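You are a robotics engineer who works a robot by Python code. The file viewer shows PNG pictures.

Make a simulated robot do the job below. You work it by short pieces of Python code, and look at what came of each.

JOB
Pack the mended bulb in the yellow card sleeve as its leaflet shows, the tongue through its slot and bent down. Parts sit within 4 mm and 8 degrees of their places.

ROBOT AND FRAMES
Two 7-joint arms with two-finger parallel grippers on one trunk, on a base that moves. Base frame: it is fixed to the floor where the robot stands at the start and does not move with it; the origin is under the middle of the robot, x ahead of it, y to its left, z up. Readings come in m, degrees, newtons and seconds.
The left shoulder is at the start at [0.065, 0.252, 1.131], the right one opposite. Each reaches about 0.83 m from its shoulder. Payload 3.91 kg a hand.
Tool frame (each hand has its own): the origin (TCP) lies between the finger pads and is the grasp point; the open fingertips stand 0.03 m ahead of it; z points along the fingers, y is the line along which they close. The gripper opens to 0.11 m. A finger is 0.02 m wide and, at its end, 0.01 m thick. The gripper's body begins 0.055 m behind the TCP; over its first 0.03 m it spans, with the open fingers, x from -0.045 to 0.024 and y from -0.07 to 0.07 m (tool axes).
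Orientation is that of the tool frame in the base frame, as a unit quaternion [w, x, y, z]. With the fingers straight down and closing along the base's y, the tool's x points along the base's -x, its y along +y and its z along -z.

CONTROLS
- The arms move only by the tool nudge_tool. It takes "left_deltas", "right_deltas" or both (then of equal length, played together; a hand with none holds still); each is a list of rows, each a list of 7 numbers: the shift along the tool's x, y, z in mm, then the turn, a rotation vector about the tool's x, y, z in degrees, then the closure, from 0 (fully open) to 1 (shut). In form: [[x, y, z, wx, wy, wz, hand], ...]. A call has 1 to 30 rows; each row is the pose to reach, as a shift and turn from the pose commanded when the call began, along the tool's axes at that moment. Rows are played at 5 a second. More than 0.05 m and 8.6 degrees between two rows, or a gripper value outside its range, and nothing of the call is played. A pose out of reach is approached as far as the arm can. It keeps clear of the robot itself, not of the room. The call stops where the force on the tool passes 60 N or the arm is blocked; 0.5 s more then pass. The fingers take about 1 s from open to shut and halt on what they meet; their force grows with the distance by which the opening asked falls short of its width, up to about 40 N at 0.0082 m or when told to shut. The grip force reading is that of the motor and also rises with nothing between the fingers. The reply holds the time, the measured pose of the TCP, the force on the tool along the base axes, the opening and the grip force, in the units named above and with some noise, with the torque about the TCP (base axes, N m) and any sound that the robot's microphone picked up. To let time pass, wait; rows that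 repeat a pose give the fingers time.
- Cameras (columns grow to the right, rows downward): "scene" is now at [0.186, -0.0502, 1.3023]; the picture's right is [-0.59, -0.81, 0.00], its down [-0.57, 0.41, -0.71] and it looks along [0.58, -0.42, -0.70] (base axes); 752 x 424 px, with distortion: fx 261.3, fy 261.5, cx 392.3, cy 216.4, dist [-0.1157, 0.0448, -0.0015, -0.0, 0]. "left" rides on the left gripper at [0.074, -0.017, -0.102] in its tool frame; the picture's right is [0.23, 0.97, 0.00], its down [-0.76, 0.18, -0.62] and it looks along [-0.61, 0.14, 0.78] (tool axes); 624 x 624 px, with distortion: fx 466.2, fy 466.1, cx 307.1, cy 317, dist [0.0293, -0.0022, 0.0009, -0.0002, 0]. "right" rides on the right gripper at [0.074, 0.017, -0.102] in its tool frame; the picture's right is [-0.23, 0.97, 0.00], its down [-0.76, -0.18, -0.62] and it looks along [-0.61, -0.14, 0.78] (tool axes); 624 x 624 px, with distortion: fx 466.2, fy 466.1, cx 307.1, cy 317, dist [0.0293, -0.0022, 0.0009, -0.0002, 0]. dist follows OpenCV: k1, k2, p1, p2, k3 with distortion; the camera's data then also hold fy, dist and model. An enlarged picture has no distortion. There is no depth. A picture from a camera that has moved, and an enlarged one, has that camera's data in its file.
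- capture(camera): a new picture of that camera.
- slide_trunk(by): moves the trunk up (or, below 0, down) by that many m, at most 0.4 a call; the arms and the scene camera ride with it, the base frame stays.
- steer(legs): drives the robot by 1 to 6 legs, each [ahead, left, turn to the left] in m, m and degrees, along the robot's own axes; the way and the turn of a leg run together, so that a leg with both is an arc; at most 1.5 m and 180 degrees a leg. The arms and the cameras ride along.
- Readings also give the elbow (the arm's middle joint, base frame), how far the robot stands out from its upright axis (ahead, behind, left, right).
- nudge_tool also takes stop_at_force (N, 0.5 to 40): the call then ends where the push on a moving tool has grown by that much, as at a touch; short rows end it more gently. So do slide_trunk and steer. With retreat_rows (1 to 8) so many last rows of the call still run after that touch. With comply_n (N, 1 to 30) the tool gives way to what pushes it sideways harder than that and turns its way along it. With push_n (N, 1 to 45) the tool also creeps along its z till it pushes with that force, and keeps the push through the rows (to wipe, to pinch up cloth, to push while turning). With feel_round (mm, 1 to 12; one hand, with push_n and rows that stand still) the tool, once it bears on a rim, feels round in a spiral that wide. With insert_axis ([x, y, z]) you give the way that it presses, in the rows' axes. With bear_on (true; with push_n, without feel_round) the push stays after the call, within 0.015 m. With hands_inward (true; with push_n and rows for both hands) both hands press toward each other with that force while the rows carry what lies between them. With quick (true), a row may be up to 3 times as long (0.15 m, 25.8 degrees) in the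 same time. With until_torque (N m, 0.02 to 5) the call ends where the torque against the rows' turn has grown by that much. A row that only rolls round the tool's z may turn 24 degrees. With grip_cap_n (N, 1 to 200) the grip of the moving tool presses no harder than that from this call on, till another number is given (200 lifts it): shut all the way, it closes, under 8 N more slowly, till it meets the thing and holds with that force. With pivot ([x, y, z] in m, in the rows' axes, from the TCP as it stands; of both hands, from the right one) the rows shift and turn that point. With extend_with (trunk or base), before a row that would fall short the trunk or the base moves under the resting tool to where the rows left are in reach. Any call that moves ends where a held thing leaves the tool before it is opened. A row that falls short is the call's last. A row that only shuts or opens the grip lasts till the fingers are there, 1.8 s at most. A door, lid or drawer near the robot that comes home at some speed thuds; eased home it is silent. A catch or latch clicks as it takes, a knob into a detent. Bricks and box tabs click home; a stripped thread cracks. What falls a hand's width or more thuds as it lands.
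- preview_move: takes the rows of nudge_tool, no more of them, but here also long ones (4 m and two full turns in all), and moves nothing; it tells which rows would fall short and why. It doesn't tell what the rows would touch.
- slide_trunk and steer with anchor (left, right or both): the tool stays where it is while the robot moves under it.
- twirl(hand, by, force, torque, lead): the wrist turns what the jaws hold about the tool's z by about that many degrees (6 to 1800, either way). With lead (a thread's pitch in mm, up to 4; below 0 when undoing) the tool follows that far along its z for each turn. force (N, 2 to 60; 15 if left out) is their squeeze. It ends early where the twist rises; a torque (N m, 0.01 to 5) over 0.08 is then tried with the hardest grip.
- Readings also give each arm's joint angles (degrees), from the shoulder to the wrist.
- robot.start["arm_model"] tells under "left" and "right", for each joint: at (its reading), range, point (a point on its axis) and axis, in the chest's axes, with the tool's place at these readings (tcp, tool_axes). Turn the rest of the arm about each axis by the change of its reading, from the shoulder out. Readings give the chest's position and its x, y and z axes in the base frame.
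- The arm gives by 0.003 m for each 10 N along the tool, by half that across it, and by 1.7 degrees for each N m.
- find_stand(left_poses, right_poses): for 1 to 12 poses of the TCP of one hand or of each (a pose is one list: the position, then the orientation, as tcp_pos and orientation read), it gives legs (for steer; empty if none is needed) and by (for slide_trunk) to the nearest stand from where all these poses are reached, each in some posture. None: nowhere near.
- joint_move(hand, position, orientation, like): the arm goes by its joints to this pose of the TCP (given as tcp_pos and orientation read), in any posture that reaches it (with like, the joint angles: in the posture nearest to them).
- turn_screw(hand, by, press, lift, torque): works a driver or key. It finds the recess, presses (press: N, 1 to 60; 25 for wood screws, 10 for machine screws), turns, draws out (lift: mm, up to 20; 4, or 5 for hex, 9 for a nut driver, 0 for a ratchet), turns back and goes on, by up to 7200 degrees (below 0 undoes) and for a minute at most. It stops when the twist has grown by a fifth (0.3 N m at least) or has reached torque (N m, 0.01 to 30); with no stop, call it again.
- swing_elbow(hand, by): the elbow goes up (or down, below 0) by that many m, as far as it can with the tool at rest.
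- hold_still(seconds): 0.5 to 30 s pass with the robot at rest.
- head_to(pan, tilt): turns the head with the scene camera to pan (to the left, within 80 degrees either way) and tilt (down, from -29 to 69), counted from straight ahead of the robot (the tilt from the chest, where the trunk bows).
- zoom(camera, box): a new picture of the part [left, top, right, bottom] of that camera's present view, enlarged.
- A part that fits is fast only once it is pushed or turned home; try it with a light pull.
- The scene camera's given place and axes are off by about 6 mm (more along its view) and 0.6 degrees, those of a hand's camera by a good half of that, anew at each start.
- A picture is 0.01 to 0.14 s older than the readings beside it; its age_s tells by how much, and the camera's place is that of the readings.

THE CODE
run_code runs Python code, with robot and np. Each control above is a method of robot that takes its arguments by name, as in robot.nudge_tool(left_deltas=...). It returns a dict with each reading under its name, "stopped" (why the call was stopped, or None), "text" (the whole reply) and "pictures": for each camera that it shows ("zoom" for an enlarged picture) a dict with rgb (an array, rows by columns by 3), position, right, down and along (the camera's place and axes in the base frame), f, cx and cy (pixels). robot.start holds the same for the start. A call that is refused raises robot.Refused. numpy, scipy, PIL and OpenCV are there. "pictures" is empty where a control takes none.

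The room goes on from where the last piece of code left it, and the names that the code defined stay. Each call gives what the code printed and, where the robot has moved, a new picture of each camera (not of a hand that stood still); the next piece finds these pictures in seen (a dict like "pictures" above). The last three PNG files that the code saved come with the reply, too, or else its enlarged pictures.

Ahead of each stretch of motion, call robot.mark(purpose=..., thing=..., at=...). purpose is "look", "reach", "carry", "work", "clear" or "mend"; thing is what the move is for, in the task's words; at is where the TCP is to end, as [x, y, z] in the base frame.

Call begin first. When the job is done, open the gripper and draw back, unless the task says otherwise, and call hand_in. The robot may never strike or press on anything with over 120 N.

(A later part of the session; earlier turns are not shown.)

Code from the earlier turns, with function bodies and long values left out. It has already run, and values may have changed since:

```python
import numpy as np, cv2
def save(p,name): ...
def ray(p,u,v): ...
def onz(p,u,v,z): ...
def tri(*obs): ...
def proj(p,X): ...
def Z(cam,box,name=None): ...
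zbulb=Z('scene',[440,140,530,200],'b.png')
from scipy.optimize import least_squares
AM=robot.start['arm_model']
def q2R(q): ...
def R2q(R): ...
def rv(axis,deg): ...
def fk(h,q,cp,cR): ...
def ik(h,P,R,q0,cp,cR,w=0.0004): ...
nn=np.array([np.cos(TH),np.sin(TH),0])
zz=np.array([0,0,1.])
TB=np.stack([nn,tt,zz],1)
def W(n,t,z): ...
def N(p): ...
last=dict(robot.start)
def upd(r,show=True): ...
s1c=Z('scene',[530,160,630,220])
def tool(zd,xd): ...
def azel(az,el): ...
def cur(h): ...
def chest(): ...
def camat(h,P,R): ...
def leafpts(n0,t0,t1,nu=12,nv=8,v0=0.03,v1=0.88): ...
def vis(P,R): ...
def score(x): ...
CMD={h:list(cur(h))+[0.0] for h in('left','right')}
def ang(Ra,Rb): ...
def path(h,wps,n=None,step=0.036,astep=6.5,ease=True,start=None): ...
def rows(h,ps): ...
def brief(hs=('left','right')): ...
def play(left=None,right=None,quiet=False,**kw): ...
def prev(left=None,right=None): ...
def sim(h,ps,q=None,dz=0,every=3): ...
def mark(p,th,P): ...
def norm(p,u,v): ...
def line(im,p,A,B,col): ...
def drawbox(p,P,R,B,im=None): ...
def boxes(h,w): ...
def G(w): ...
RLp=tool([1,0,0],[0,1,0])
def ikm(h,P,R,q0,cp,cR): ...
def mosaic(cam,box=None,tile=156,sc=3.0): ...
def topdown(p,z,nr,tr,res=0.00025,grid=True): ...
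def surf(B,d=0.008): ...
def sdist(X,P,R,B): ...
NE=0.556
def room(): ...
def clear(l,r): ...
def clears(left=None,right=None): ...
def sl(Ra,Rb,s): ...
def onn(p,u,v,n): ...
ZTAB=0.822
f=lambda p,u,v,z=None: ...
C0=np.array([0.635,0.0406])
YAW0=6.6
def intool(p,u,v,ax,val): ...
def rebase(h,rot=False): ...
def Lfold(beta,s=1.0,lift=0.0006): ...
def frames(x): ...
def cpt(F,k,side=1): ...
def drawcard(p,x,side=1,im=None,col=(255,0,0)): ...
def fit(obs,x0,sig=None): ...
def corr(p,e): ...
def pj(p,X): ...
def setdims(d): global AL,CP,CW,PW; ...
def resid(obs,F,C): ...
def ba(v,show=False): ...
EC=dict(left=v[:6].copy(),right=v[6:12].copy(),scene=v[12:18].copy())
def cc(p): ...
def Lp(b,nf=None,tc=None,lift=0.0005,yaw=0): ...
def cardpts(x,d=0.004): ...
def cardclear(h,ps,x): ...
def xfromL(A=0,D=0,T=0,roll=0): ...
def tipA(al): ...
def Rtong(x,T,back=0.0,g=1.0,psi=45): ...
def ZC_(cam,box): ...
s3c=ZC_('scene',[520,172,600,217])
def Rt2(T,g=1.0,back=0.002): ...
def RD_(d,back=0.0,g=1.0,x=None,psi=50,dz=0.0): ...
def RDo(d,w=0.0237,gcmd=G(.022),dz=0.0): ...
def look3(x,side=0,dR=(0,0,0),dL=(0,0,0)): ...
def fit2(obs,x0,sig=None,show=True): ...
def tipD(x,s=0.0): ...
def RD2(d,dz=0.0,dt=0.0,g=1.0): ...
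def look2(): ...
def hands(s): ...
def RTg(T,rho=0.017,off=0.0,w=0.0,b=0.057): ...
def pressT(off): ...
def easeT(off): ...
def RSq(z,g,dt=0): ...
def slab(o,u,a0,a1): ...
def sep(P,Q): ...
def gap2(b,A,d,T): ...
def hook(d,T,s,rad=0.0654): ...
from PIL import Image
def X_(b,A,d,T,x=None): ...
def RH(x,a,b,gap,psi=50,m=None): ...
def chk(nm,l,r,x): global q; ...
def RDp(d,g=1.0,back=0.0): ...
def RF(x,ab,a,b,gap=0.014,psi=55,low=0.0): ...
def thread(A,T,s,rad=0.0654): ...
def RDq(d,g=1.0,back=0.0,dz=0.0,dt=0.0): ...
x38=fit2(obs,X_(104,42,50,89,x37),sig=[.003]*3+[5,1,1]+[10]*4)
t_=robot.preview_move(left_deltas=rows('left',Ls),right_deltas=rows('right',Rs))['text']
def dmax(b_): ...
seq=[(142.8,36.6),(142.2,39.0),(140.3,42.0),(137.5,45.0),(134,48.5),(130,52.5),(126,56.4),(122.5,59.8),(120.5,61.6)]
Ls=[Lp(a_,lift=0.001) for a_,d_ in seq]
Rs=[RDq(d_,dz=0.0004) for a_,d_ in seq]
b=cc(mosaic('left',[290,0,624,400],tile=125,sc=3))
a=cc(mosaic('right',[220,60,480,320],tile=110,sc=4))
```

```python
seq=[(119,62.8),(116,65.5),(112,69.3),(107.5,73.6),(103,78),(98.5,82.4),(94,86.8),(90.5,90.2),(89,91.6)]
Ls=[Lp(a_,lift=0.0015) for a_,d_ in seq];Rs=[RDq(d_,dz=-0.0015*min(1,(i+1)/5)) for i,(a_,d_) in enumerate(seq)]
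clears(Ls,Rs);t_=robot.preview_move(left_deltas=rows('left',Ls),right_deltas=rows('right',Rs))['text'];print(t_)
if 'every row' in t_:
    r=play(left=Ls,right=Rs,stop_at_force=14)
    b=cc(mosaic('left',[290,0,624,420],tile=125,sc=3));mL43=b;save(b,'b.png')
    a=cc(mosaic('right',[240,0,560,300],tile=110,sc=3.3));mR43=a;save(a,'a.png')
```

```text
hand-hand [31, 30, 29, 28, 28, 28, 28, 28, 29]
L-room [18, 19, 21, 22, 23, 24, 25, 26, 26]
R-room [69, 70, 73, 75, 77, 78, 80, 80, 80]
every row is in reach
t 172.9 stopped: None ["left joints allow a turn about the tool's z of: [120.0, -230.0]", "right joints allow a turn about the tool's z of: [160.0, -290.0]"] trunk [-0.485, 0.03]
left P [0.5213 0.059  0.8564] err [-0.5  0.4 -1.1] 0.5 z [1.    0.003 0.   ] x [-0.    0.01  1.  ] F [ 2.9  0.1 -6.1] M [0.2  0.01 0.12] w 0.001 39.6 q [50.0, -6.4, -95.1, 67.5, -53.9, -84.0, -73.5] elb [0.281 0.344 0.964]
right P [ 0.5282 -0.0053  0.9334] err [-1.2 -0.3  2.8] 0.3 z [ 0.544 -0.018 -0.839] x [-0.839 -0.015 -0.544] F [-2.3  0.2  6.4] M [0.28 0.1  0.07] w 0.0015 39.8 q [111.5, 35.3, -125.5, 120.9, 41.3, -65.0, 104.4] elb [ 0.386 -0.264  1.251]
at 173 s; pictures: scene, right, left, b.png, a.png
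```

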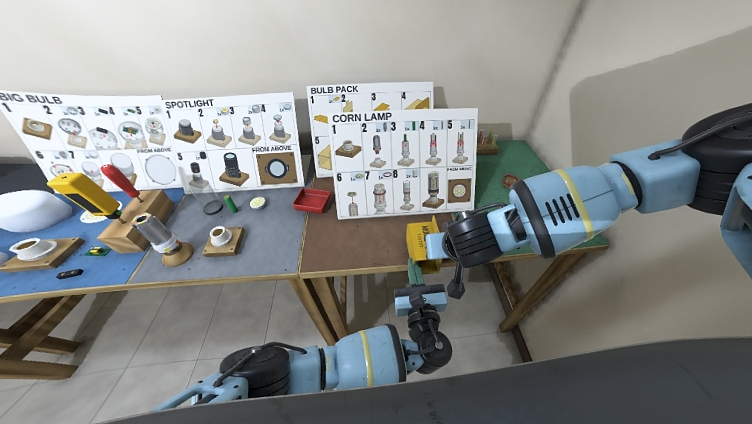

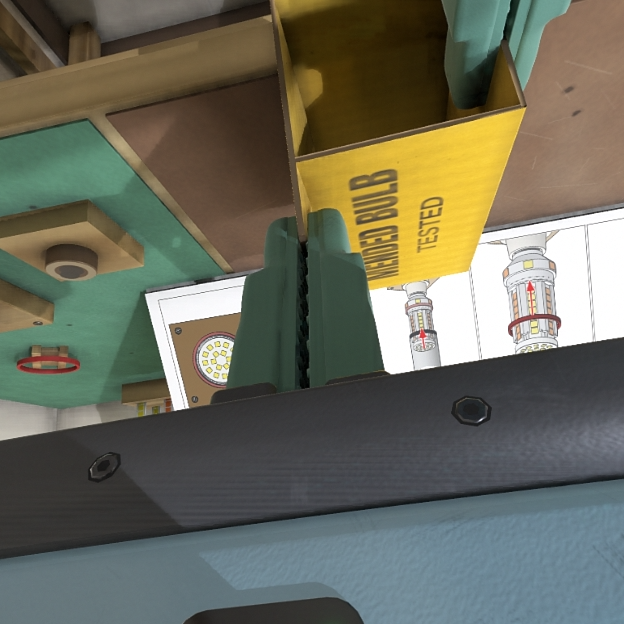

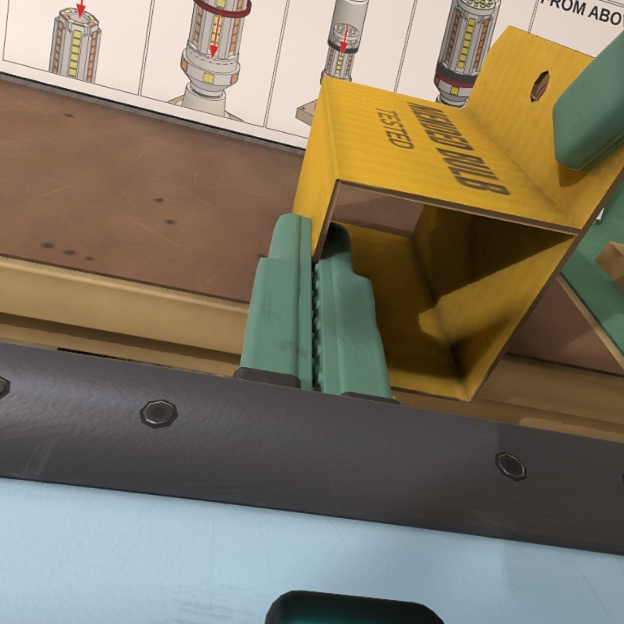

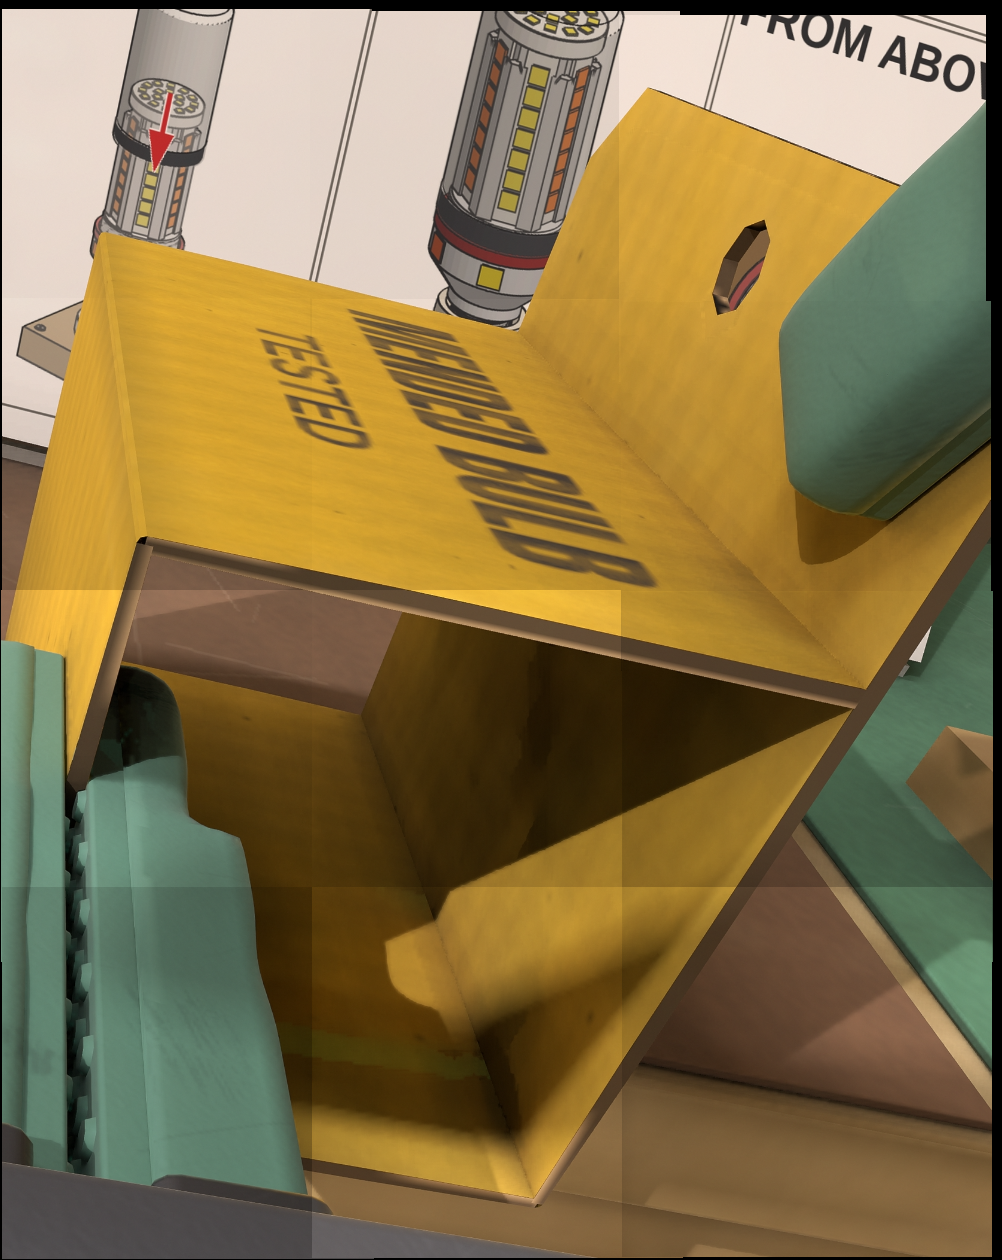

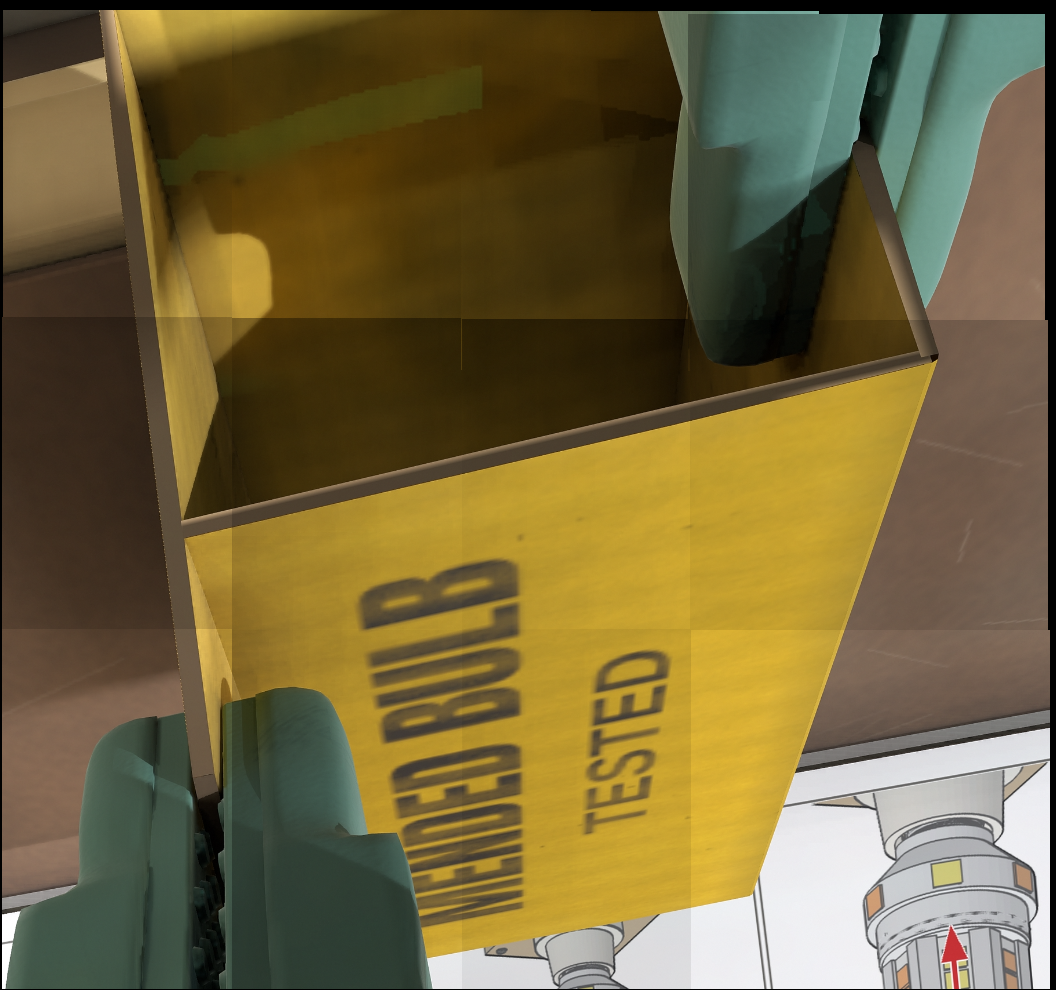

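```python
obs=[(mL43,'c1f',(145,544),0),(mL43,'af',(866,690),-1),(mL43,'af',(854,710),1),(mL43,'c1b',(103,231),-1),(mL43,'ab',(521,330),-1),(mL43,'c3b',(361,714),1),(mL43,'c3f',(534,1198),1),(mL43,'br2',(648,88),1),(mL43,'br',(592,158),1),(mL43,('c3f','fr'),(990,500),1),(mL43,('c2f','c3f'),(301,1157),1),
(mR43,'c1f',(930,355),0),(mR43,'af',(182,521),1),(mR43,'af',(185,539),-1),(mR43,'c1b',(754,895),-1),(mR43,'fr',(214,773),1),(mR43,('c3f','fr'),(115,12),1),(mR43,('c1f','c2f'),(852,152),1)]
x43=fit2(obs,X_(90,90,90,88,x38),sig=[.003]*3+[5,1,1]+[10]*4)
print(C0,YAW0)
c=ZC_('scene',[490,160,600,230]);s43=c;save(c,'c.png')
```

```text
fit [0.5268 0.0586 0.8227] [-0.2  0.2  0.4 89.4 89.4 90.6 88. ] res [-0.3  0.4 -0.2  0.6  0.6 -1.3 -1.  -0.5 -0.4  1.4  0.4  0.3 -0.6 -0.5
  1.1 -0.3  0.   0.4 -0.2  0.2 -0.1  0.  -0.1  0.9 -0.5 -0.7  0.5  0.3
  0.8 -0.5 -0.2  0.2]
[0.635  0.0406] 6.6
at 173 s; pictures: c.png
```

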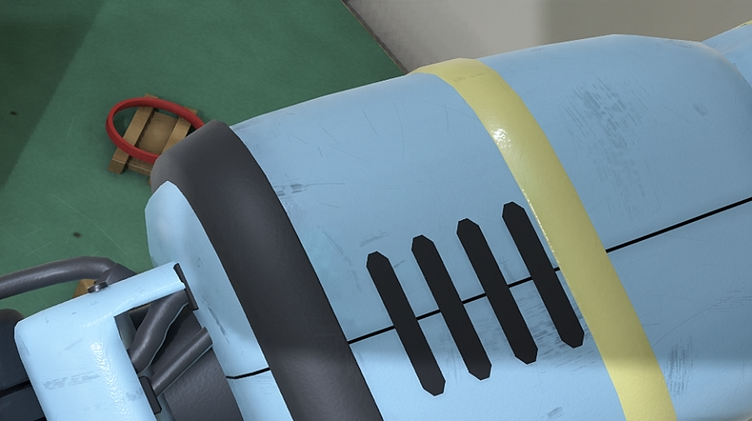

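```python
for k in('s3c','s1c','s2c','zbulb'): print(k,N(globals()[k]['position']),globals()[k]['f'],globals()[k].get('cam'),globals()[k]['rgb'].shape)
up=lambda p,s=2:cv2.resize(np.asarray(p['rgb']),None,fx=s,fy=s,interpolation=cv2.INTER_CUBIC)
Image.fromarray(up(s3c)).save('a.png');Image.fromarray(up(s1c)).save('b.png');Image.fromarray(up(zbulb)).save('c.png')
```

```text
s3c [0.2066 0.1536 1.4025] 2181.8 scene (421, 752, 3)
s1c [0.2958 0.0876 1.2976] 1706.1 None (421, 752, 3)
s2c [0.2957 0.0877 1.2976] 1831.4 None (421, 752, 3)
zbulb [0.1921 0.0141 1.3023] 1754.1 None (421, 752, 3)
at 173 s; pictures: a.png, b.png, c.png
```

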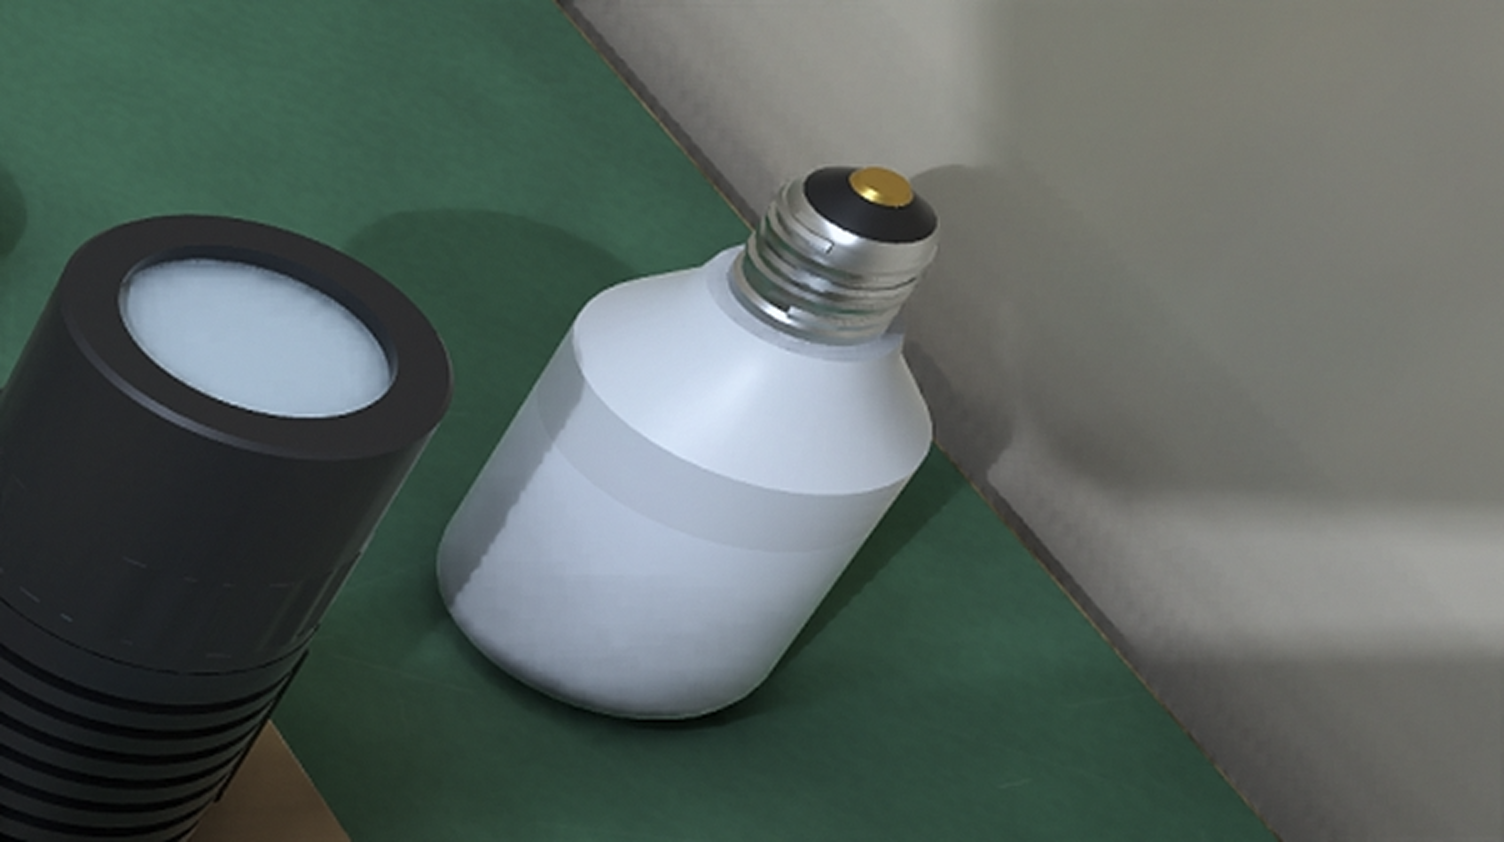

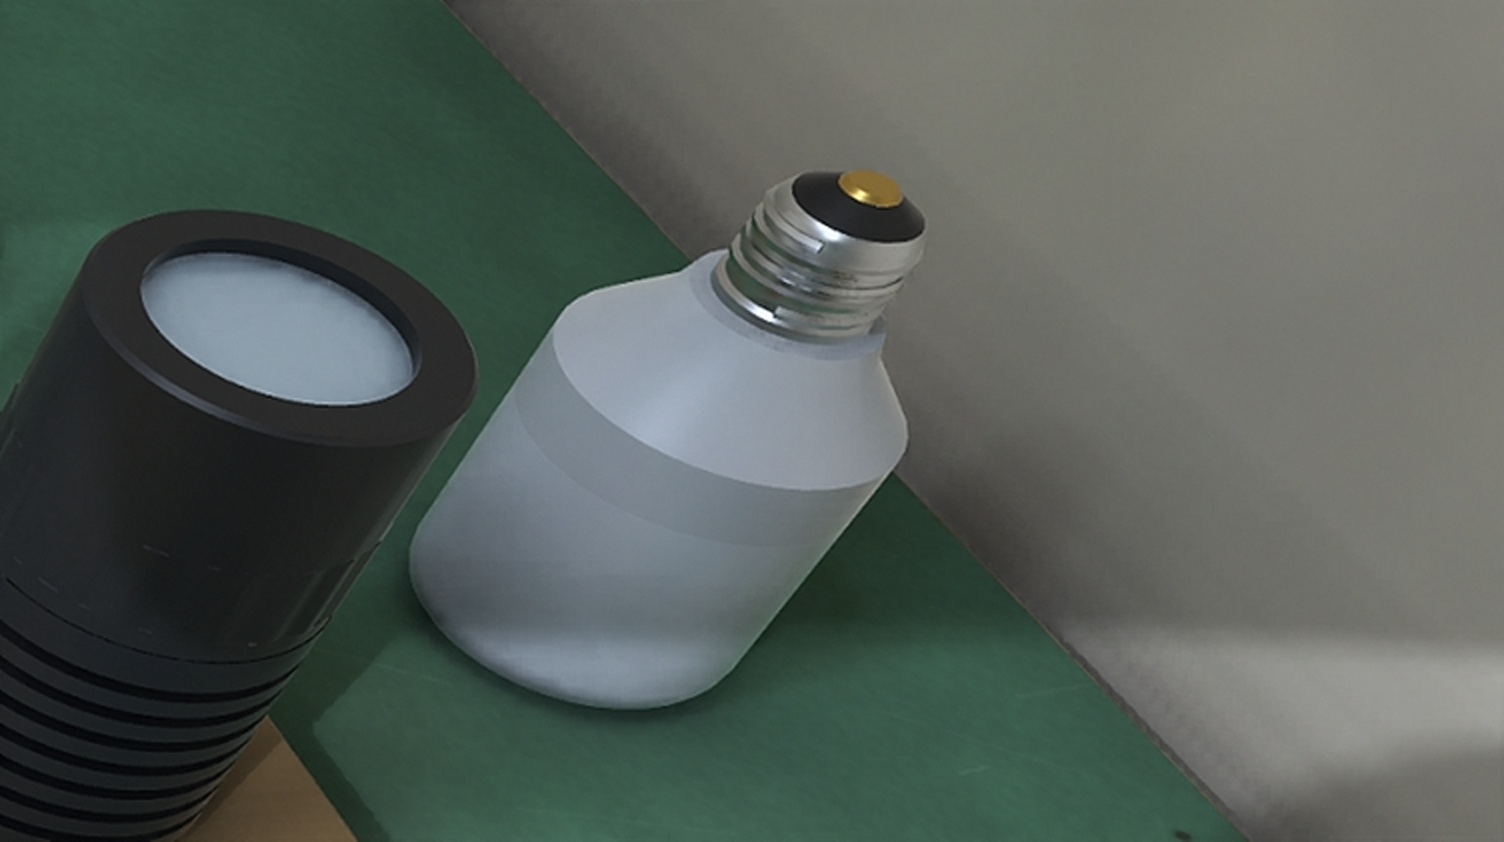

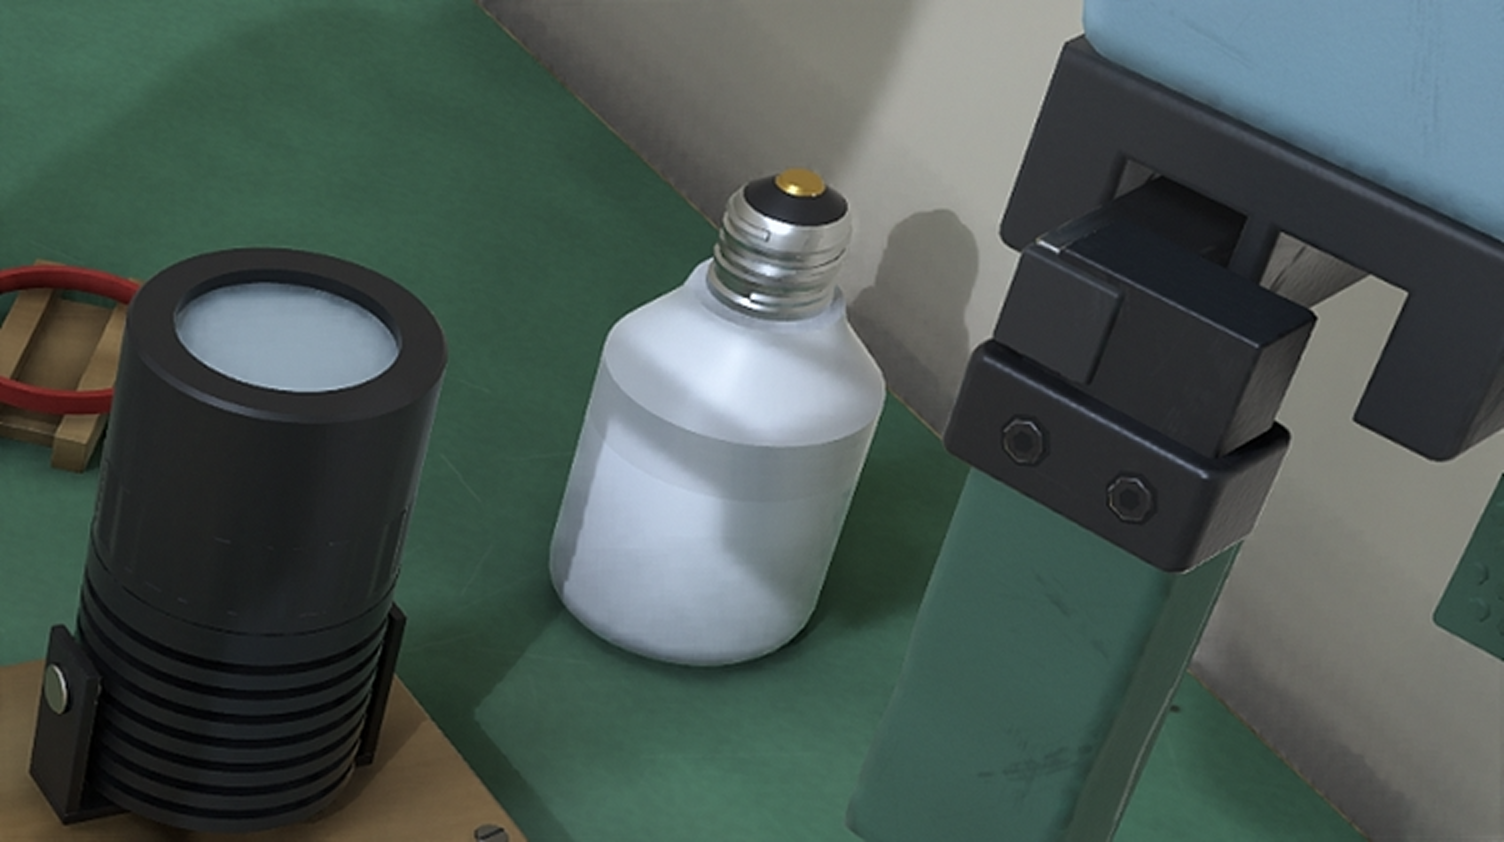

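```python
V=[s3c,corr(s1c,EC['scene']),corr(zbulb,EC['scene'])]
OB=[dict(tip=(882,184),sh=[(574,330),(600,400),(700,464),(830,493),(900,480),(932,430)],sil=[(500,455),(455,522),(850,560),(790,645),(437,570),(470,638),(560,695),(660,717),(730,705)],nk=[(706,280),(770,342),(860,360),(902,340)],bk=[(804,186),(840,227),(900,242),(937,218)]),
dict(tip=(871,186),sh=[(553,335),(600,420),(700,472),(810,490),(880,475),(908,430)],sil=[(480,442),(425,518),(830,547),(750,652),(410,570),(450,640),(540,693),(630,709),(710,690)],nk=[(690,280),(750,340),(840,360),(884,345)],bk=[(792,188),(830,229),(890,242),(925,222)]),
dict(tip=(800,181),sh=[(604,350),(650,412),(780,446),(860,428),(885,385)],sil=[(578,450),(555,545),(860,470),(823,580),(560,600),(620,648),(710,666),(790,638)],nk=[],bk=[(744,192),(800,226),(847,204)])]
th=np.linspace(0,2*np.pi,400)
def circ(c,r,z): return np.stack([c[0]+r*np.cos(th),c[1]+r*np.sin(th),0*th+z],1)@TB.T
def res(v,show=False):
    c=v[:2];R_,rho,h1,H,h2,r2,h3,r3=v[2:10];o=[]
    for i,(p,ob) in enumerate(zip(V,OB)):
        sh=v[10+2*i:12+2*i]*1000
        P2=lambda X:pj(p,X)*2+0.5+sh
        o+=list(P2(W(c[0],c[1],0.822+H))-ob['tip'])
        for key,r_,h_ in(('sh',R_,h1),('nk',r2,h2),('bk',r3,h3)):
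            C=P2(circ(c,r_,0.822+h_)).astype(np.float32);o+=[cv2.pointPolygonTest(C,tuple(map(float,u)),True) for u in ob[key]]
        pts=[circ(c,R_,0.822+h1)]+[circ(c,R_-rho+rho*np.sin(a_),0.822+rho-rho*np.cos(a_)) for a_ in np.linspace(0,np.pi/2,8)]
        Hh=cv2.convexHull(P2(np.vstack(pts)).astype(np.float32));o+=[cv2.pointPolygonTest(Hh,tuple(map(float,u)),True) for u in ob['sil']]
        o+=list(sh/8)
    return np.array(o)
s=least_squares(res,[0.725,-0.435,0.03,0.01,0.062,0.108,0.08,0.015,0.103,0.01]+[0.001]*6,diff_step=1e-3,x_scale=0.001)
print(np.round(s.x*1000,1),np.round(s.fun,1));BU=s.x[:2].copy()
X,e=tri((V[0],129,165),(V[1],141,161),(V[2],144,165));print('spot top',N(X),e)
print([np.round(N(onz(V[0],u/2,v/2,X[2])),3) for u,v in((62,290),(452,380))])
print('wall/table',[np.round(N(onz(V[0],u/2,v/2,0.822)),3) for u,v in((556,0),(1275,840))],[np.round(N(onz(V[2],u/2,v/2,0.822)),3) for u,v in((480,5),(1365,838))])
```

```text
[ 739.5 -435.7   29.5    6.8   60.8  106.3   80.2   16.2  102.1   10.5
   41.2   25.8   35.5   22.    29.5   24. ] [ 3.   1.5 -1.9 -3.   1.7  1.9 -0.3 -1.5 -2.3 -0.4  1.   1.6 -2.2 -0.1
  1.7  1.1  6.4  4.1 -0.7 -2.4 -0.  -0.4  2.3  0.8 -1.6  5.1  3.2  2.3
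  3.  -2.4 -4.8 -1.6  2.1  1.9 -3.4 -0.3  0.1  1.6 -0.6 -1.7  0.1  3.2
 -0.   3.   0.3 -1.1 -4.8  0.2 -0.7 -0.4  0.3 -1.6  4.4  2.8  2.2 -0.
 -0.4 -0.3  1.5  1.9 -0.5 -0.6 -0.9  1.4  2.2  5.2  0.4 -0.5  0.1 -0.8
 -0.6  1.7  3.7  3. ]
spot top [ 0.6931 -0.3001  0.9398] [0.0005, 0.0007, 0.001]
[array([ 0.705, -0.273,  0.94 ]), array([ 0.679, -0.326,  0.94 ])]
wall/table [array([ 0.916, -0.535,  0.822]), array([ 0.668, -0.536,  0.822])] [array([ 0.989, -0.531,  0.822]), array([ 0.615, -0.535,  0.822])]
at 173 s; pictures: none, as the robot has not moved
```

```python
BU=np.array([0.733,-0.437]);HB=0.1065
def Rgr(az,tilt): return tool(azel(az,-90+tilt),azel(az,-180+tilt))
def Pgr(az,tilt,back=0.0,g=1.0,up=0.0):
    R=Rgr(az,tilt);return (W(BU[0],BU[1],0.822+HB-0.012+up)-(0.024+back)*R[:,2],R,g)
cp,cR=chest();q0=np.array(last['right_joint angles'],float);print(AM['right']['range'],N(cp))
for tilt in(30,35,40):
    for az in(-20,-30,-45):
        ps=Pgr(az,tilt,g=G(.045));q,e,mg,j=ikm('right',ps[0],ps[1],q0,cp,cR);print(tilt,az,round(e*1000,1),round(mg),j,np.round(q),clear(tuple(CMD['left']),ps))
for tilt in(35,):
    R=tool(azel(6.6,-tilt),[0,0,1]);P=W(0.594,0.036,0.855)-0.024*R[:,2]
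    for q_ in(q0,[60,30,-60,100,0,-30,-80],[60,30,-60,100,90,-30,-150]):
        q,e,mg,j=ikm('right',P,R,np.array(q_,float),cp,cR);print('ins',round(e*1000,1),round(mg),j,np.round(q))
LF=Lp(90,nf=0.573,tc=0.0664,lift=0.0006,yaw=6.3)
prev(path('left',[LF]),None)
prev(None,path('right',[RDq(90,g=G(.03),back=0.035),Pgr(-30,35,back=0.07,g=G(.05)),Pgr(-30,35,g=G(.05))]))
```

```text
[[-66.0, 170.0], [-23.0, 147.0], [-147.0, 147.0], [2.0, 144.0], [-164.0, 164.0], [-115.0, 115.0], [-172.0, 172.0]] [0.0743 0.1558 1.2358]
30 -20 0.0 32 4 [ 84.  45. -70.  34.  73. -52.  10.] [382  26  21]
30 -30 0.0 33 4 [ 85.  44. -72.  35.  66. -54.  25.] [368  26  18]
30 -45 0.0 29 4 [ 85.  39. -69.  31.  55. -58.  42.] [359  26   5]
35 -20 0.0 42 4 [ 81.  50. -71.  44.  69. -47.  18.] [374  26  17]
35 -30 0.0 43 4 [ 83.  49. -73.  45.  61. -49.  34.] [358  26  12]
35 -45 0.0 39 4 [ 83.  43. -70.  41.  49. -57.  51.] [349  26  -4]
40 -20 0.0 48 4 [ 77.  53. -68.  50.  62. -42.  24.] [367  26  13]
40 -30 0.0 49 4 [ 79.  51. -70.  51.  53. -47.  41.] [350  26   7]
40 -45 0.0 45 4 [ 79.  46. -67.  47.  41. -56.  58.] [339  26  -9]
ins 0.1 1 7 [ 13. -18.  -5. 108. -11. -53. 171.]
ins 0.0 36 4 [  58.   36.  -80.  108.   -5.  -66. -100.]
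ins 0.0 36 4 [  58.   36.  -80.  108.   -5.  -66. -100.]
every row is in reach
every row is in reach
at 173 s; pictures: scene
```

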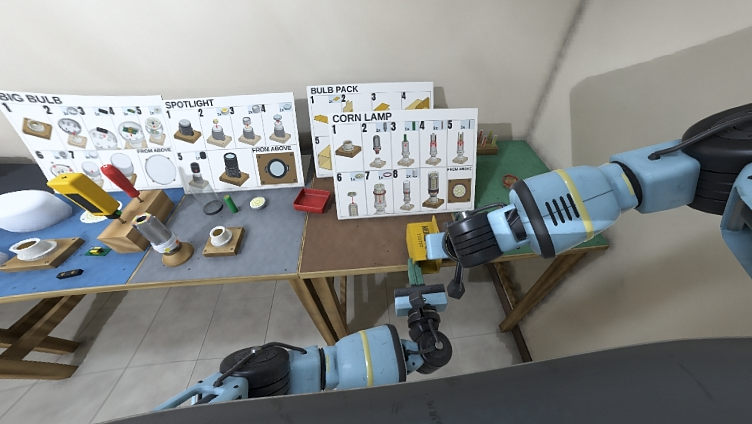

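```python
def room(): return [(np.array([NE+0.3,0,ZTAB-0.015]),np.array([0.3,1.0,0.015])),(np.array([0.645,-0.16,ZTAB+.016]),np.array([0.032,0.032,0.018])),(np.array([0.693,-0.3,ZTAB+.061]),np.array([0.031,0.031,0.061])),(np.array([0.5,-0.645,1]),np.array([1,0.1,1]))]
P0,R0,_=CMD['right']
Rs=[(P0+[0,0,0.002],R0,G(0.010)),(P0+[0,0,0.003]-0.003*R0[:,2],R0,G(0.022))]
w1=(P0+W(-0.008,-0.001,0.034),R0,G(0.036))
mid1=(W(0.525,-0.062,0.99),sl(R0,Rgr(-15,30),0.2),G(0.048))
Rs+=path('right',[w1,mid1],start=Rs[-1],n=7)
L0=tuple(CMD['left']);L1=Lp(90,lift=0.0008)
Ls=[L0,L1,L1,L1]+path('left',[LF],start=L1,n=6)
clears(Ls,Rs);print([cardclear('right',ps,x43)['D'] for ps in Rs])
mark('carry','yellow card sleeve',LF[0])
r=play(left=Ls,right=Rs)
a=cc(mosaic('right',[340,80,624,360],tile=104,sc=4));mR44=a;save(a,'a.png')
c=ZC_('scene',[390,190,480,262]);s44=c;save(c,'c.png')
```

```text
hand-hand [29, 26, 26, 33, 45, 59, 70, 79, 84, 83]
L-room [26, 25, 25, 25, 25, 25, 25, 24, 24, 24]
R-room [82, 85, 93, 107, 120, 129, 134, 137, 135, 135]
[5, 11, 12, 16, 21, 24, 30, 37, 42]
t 175.2 stopped: None ["left joints allow a turn about the tool's z of: [110.0, -80.0]", "right joints allow a turn about the tool's z of: [90.0, -280.0]"] trunk [-0.485, 0.03]
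left P [0.567  0.066  0.8576] err [-1.4  0.1  1. ] 0.5 z [0.994 0.106 0.007] x [-0.007 -0.003  1.   ] F [ 0.2  0.5 -0.5] M [-0.01 -0.   -0.01] w 0.0006 39.5 q [52.0, -11.4, -91.2, 55.3, -52.5, -82.0, -71.0] elb [0.288 0.315 0.977]
right P [ 0.5247 -0.0617  0.9909] err [-0.3  0.3  0.9] 0.2 z [ 0.533 -0.045 -0.845] x [-0.845  0.029 -0.535] F [ 0.2 -0.3 -0.6] M [-0.    0.01  0.  ] w 0.0483 0.1 q [120.3, 47.0, -125.1, 127.2, 49.2, -65.7, 96.3] elb [ 0.337 -0.318  1.283]
at 175 s; pictures: scene, right, left, a.png, c.png
```

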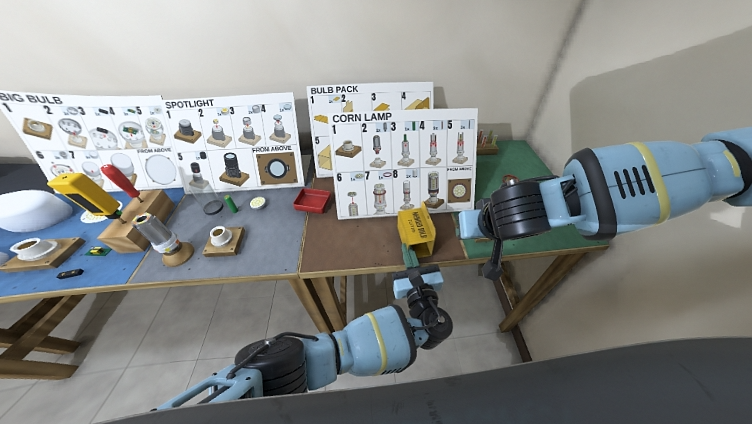

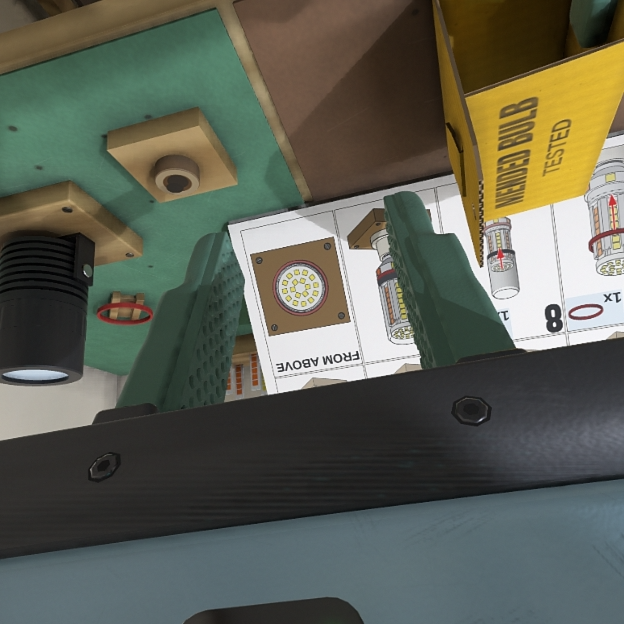

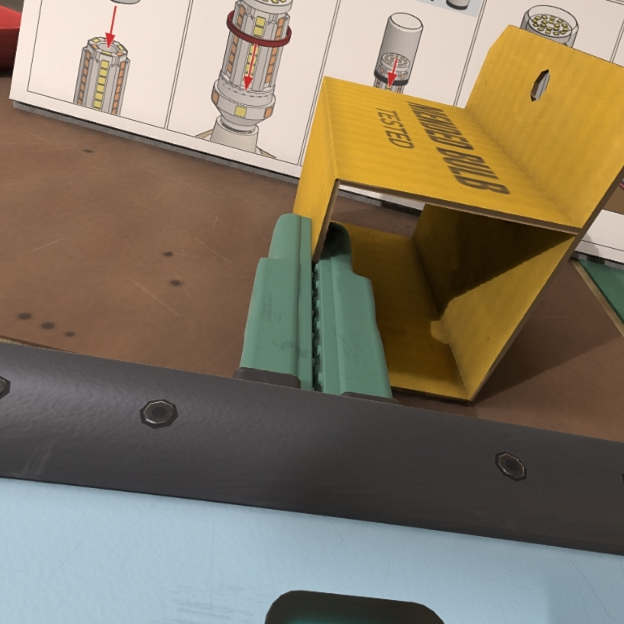

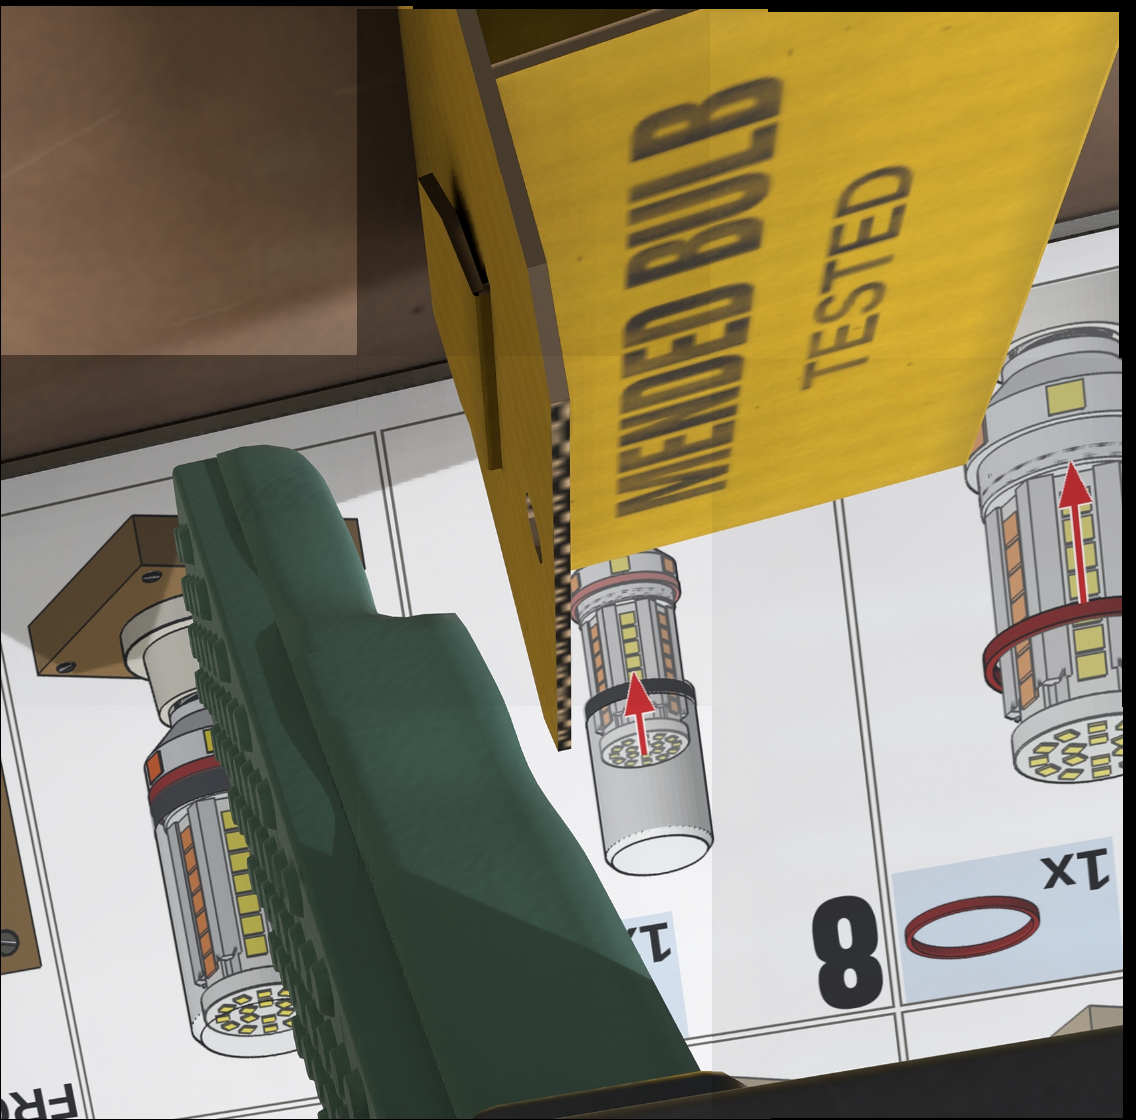

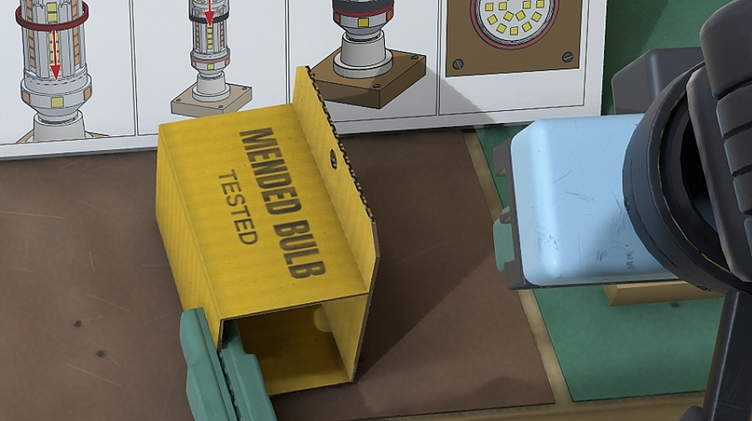

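```python
obs=[(mR44,'af',(492,66),1),(mR44,'af',(497,78),-1),(mR44,('c1f','af'),(704,10),-1),(mR44,'c1b',(963,464),-1),(mR44,('c1b','c1f'),(1118,45),-1),(mR44,('c1b','ab'),(573,570),-1),(mR44,'fr',(548,263),1),(mR44,'fr',(529,268),-1),(mR44,'fr2',(570,400),1),(mR44,'fr2',(551,405),-1),(mR44,'br2',(559,750),-1),(mR44,'br2',(571,747),1),(mR44,'br',(545,719),-1),(mR44,('c3f','fr'),(457,10),-1),(mR44,('c3f','c3b'),(398,8),-1),(mR44,'tf',(418,177),-1),(mR44,'tf',(432,173),1),(mR44,'tcf',(474,295),-1),(mR44,'tcb',(489,470),-1),(mR44,'tb',(435,318),-1),
(s44,'c1b',(159,125),-1),(s44,'c1f',(220,319),-1),(s44,'af',(368,293),-1),(s44,'c3f',(354,382),0),(s44,'br2',(306,66),1),(s44,'c2b',(155,217),-1)]
x44=fit2(obs,np.array([0.572,0.066,0.8235,0,0,6.3,90,90,90,88]),sig=[.003]*3+[5,1,1]+[10]*4)
RLpark=rv(zz,-55)@rv(nn,90)@RLp
Lpark=(W(0.465,0.225,0.885),RLpark,G(0.06))
Pl,Rl,_=CMD['left']
Ls=[(Pl,Rl,G(0.010)),(Pl-0.002*Rl[:,2],Rl,G(0.022))]
Ls+=path('left',[(Pl-0.04*Rl[:,2]+[0,0,0.002],Rl,G(0.03)),(W(0.485,0.10,0.868),sl(Rl,RLpark,0.35),G(0.045)),Lpark],start=Ls[-1],n=13)
AZ,TILT=-15,30
preB=Pgr(AZ,TILT,back=0.055,g=G(0.055),up=0.005)
Rs=path('right',[(W(0.60,-0.27,1.02),sl(CMD['right'][1],preB[1],0.6),G(0.052)),preB],n=15)
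clears(Ls,Rs);print([min(cardclear('left',ps,x44).values()) for ps in Ls]);prev(Ls,Rs);sim('right',Rs);sim('left',Ls)
```

```text
fit [0.5721 0.0661 0.8239] [-0.3 -0.1  6.2 89.7 89.2 90.1 85.6] res [ 0.6  1.3 -0.2  1.  -0.6  1.7 -0.4 -0.  -0.3 -0.9  0.1  0.5  0.1 -0.4
 -0.2  1.2 -0.5 -0.1  0.5 -0.6  0.8 -0.3 -0.3  0.5 -0.7  0.6  1.3 -0.3
  0.8 -0.3 -0.9 -0.9 -0.4 -0.5 -2.5 -0.1 -0.1  0.2  1.1  0.9  0.2 -1.9
 -0.9  0.2  0.6  0.9 -0.9]
hand-hand [91, 111, 139, 173, 204, 236, 275, 319, 354, 388, 424, 463, 505, 542, 562]
L-room [24, 24, 24, 27, 36, 44, 48, 51, 53, 56, 58, 61, 63, 66, 67]
R-room [134, 133, 133, 124, 104, 89, 79, 70, 57, 46, 36, 30, 38, 53, 59]
[5, 11, 12, 23, 41, 53, 60, 68, 79, 91, 106, 122, 139, 155, 163]
every row is in reach
0 [ 121.   49. -126.  127.   50.  -65.   95.] 0.0 0.0 elb [ 0.33 -0.33  1.28] wr [ 0.43 -0.07  1.15]
3 [ 126.   60. -128.  121.   56.  -59.   80.] 0.0 0.0 elb [ 0.28 -0.37  1.28] wr [ 0.46 -0.14  1.17]
6 [ 129.   67. -129.  110.   64.  -54.   63.] 0.0 0.0 elb [ 0.25 -0.39  1.28] wr [ 0.49 -0.22  1.18]
9 [ 127.   66. -129.   94.   74.  -48.   48.] 0.0 0.0 elb [ 0.25 -0.39  1.27] wr [ 0.53 -0.3   1.18]
12 [ 117.   60. -125.   69.   91.  -43.   27.] 0.0 0.0 elb [ 0.29 -0.37  1.26] wr [ 0.58 -0.37  1.16]
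14 [ 111.   55. -121.   54.  100.  -43.   15.] 0.0 0.0 elb [ 0.31 -0.35  1.24] wr [ 0.6  -0.4   1.15]
0 [ 52. -12. -91.  55. -52. -82. -71.] 0.0 0.0 elb [0.29 0.31 0.98] wr [0.38 0.05 0.86]
3 [ 49.  -9. -93.  63. -54. -87. -74.] 0.0 0.0 elb [0.28 0.33 0.97] wr [0.34 0.04 0.86]
6 [  52.    7. -100.   88.  -56.  -80.  -76.] 0.0 0.0 elb [0.29 0.42 0.96] wr [0.3  0.13 0.87]
9 [  59.   24. -107.  101.  -61.  -65.  -68.] 0.0 0.0 elb [0.31 0.52 1.  ] wr [0.31 0.24 0.87]
12 [  68.   38. -114.  106.  -78.  -49.  -48.] 0.0 0.0 elb [0.31 0.59 1.06] wr [0.34 0.34 0.88]
14 [  74.   42. -119.  105.  -90.  -45.  -33.] 0.0 0.0 elb [0.31 0.61 1.08] wr [0.36 0.38 0.89]
at 175 s; pictures: scene
```

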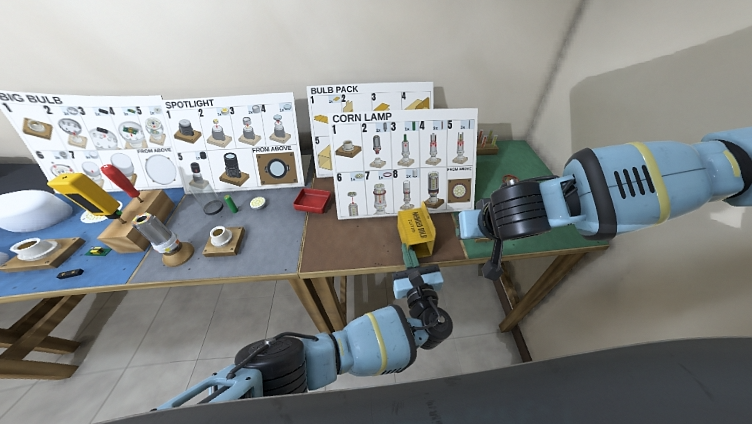

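```python
Rs=path('right',[(W(0.595,-0.28,1.03),sl(CMD['right'][1],preB[1],0.6),G(0.052)),preB],n=15)
clears(Ls,Rs)
mark('reach','mended bulb',Pgr(AZ,TILT)[0])
r=play(left=Ls,right=Rs)
a=cc(mosaic('right',[150,0,450,300],tile=104,sc=4));mR45=a;save(a,'a.png')
c=ZC_('scene',[530,160,610,220]);s45=c;save(c,'c.png')
```

```text
hand-hand [92, 113, 142, 178, 212, 245, 284, 327, 363, 395, 430, 467, 507, 542, 562]
L-room [24, 24, 24, 27, 36, 44, 48, 51, 53, 56, 58, 61, 63, 66, 67]
R-room [135, 136, 138, 128, 111, 99, 91, 81, 69, 57, 45, 36, 41, 54, 59]
t 178.7 stopped: None ["left joints allow a turn about the tool's z of: [140.0, -200.0]", "right joints allow a turn about the tool's z of: [160.0, -180.0]"] trunk [-0.485, 0.03]
left P [0.463  0.2277 0.8836] err [-2.   2.7 -1.4] 0.1 z [ 0.573 -0.82   0.   ] x [-0.002 -0.001  1.   ] F [ 0.5 -0.6 -0.2] M [ 0.02  0.01 -0.01] w 0.0593 0.1 q [72.7, 42.2, -118.4, 105.0, -91.3, -44.7, -33.1] elb [0.304 0.615 1.082]
right P [ 0.6951 -0.4277  0.9898] err [ 0.3 -0.9 -0.1] 0.4 z [ 0.479 -0.126 -0.869] x [-0.84   0.221 -0.495] F [ 0.1  0.3 -0.8] M [-0.04 -0.01 -0.03] w 0.0541 0.0 q [109.3, 55.6, -117.9, 53.9, 99.3, -43.8, 14.7] elb [ 0.312 -0.353  1.236]
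at 179 s; pictures: scene, right, left, a.png, c.png
```

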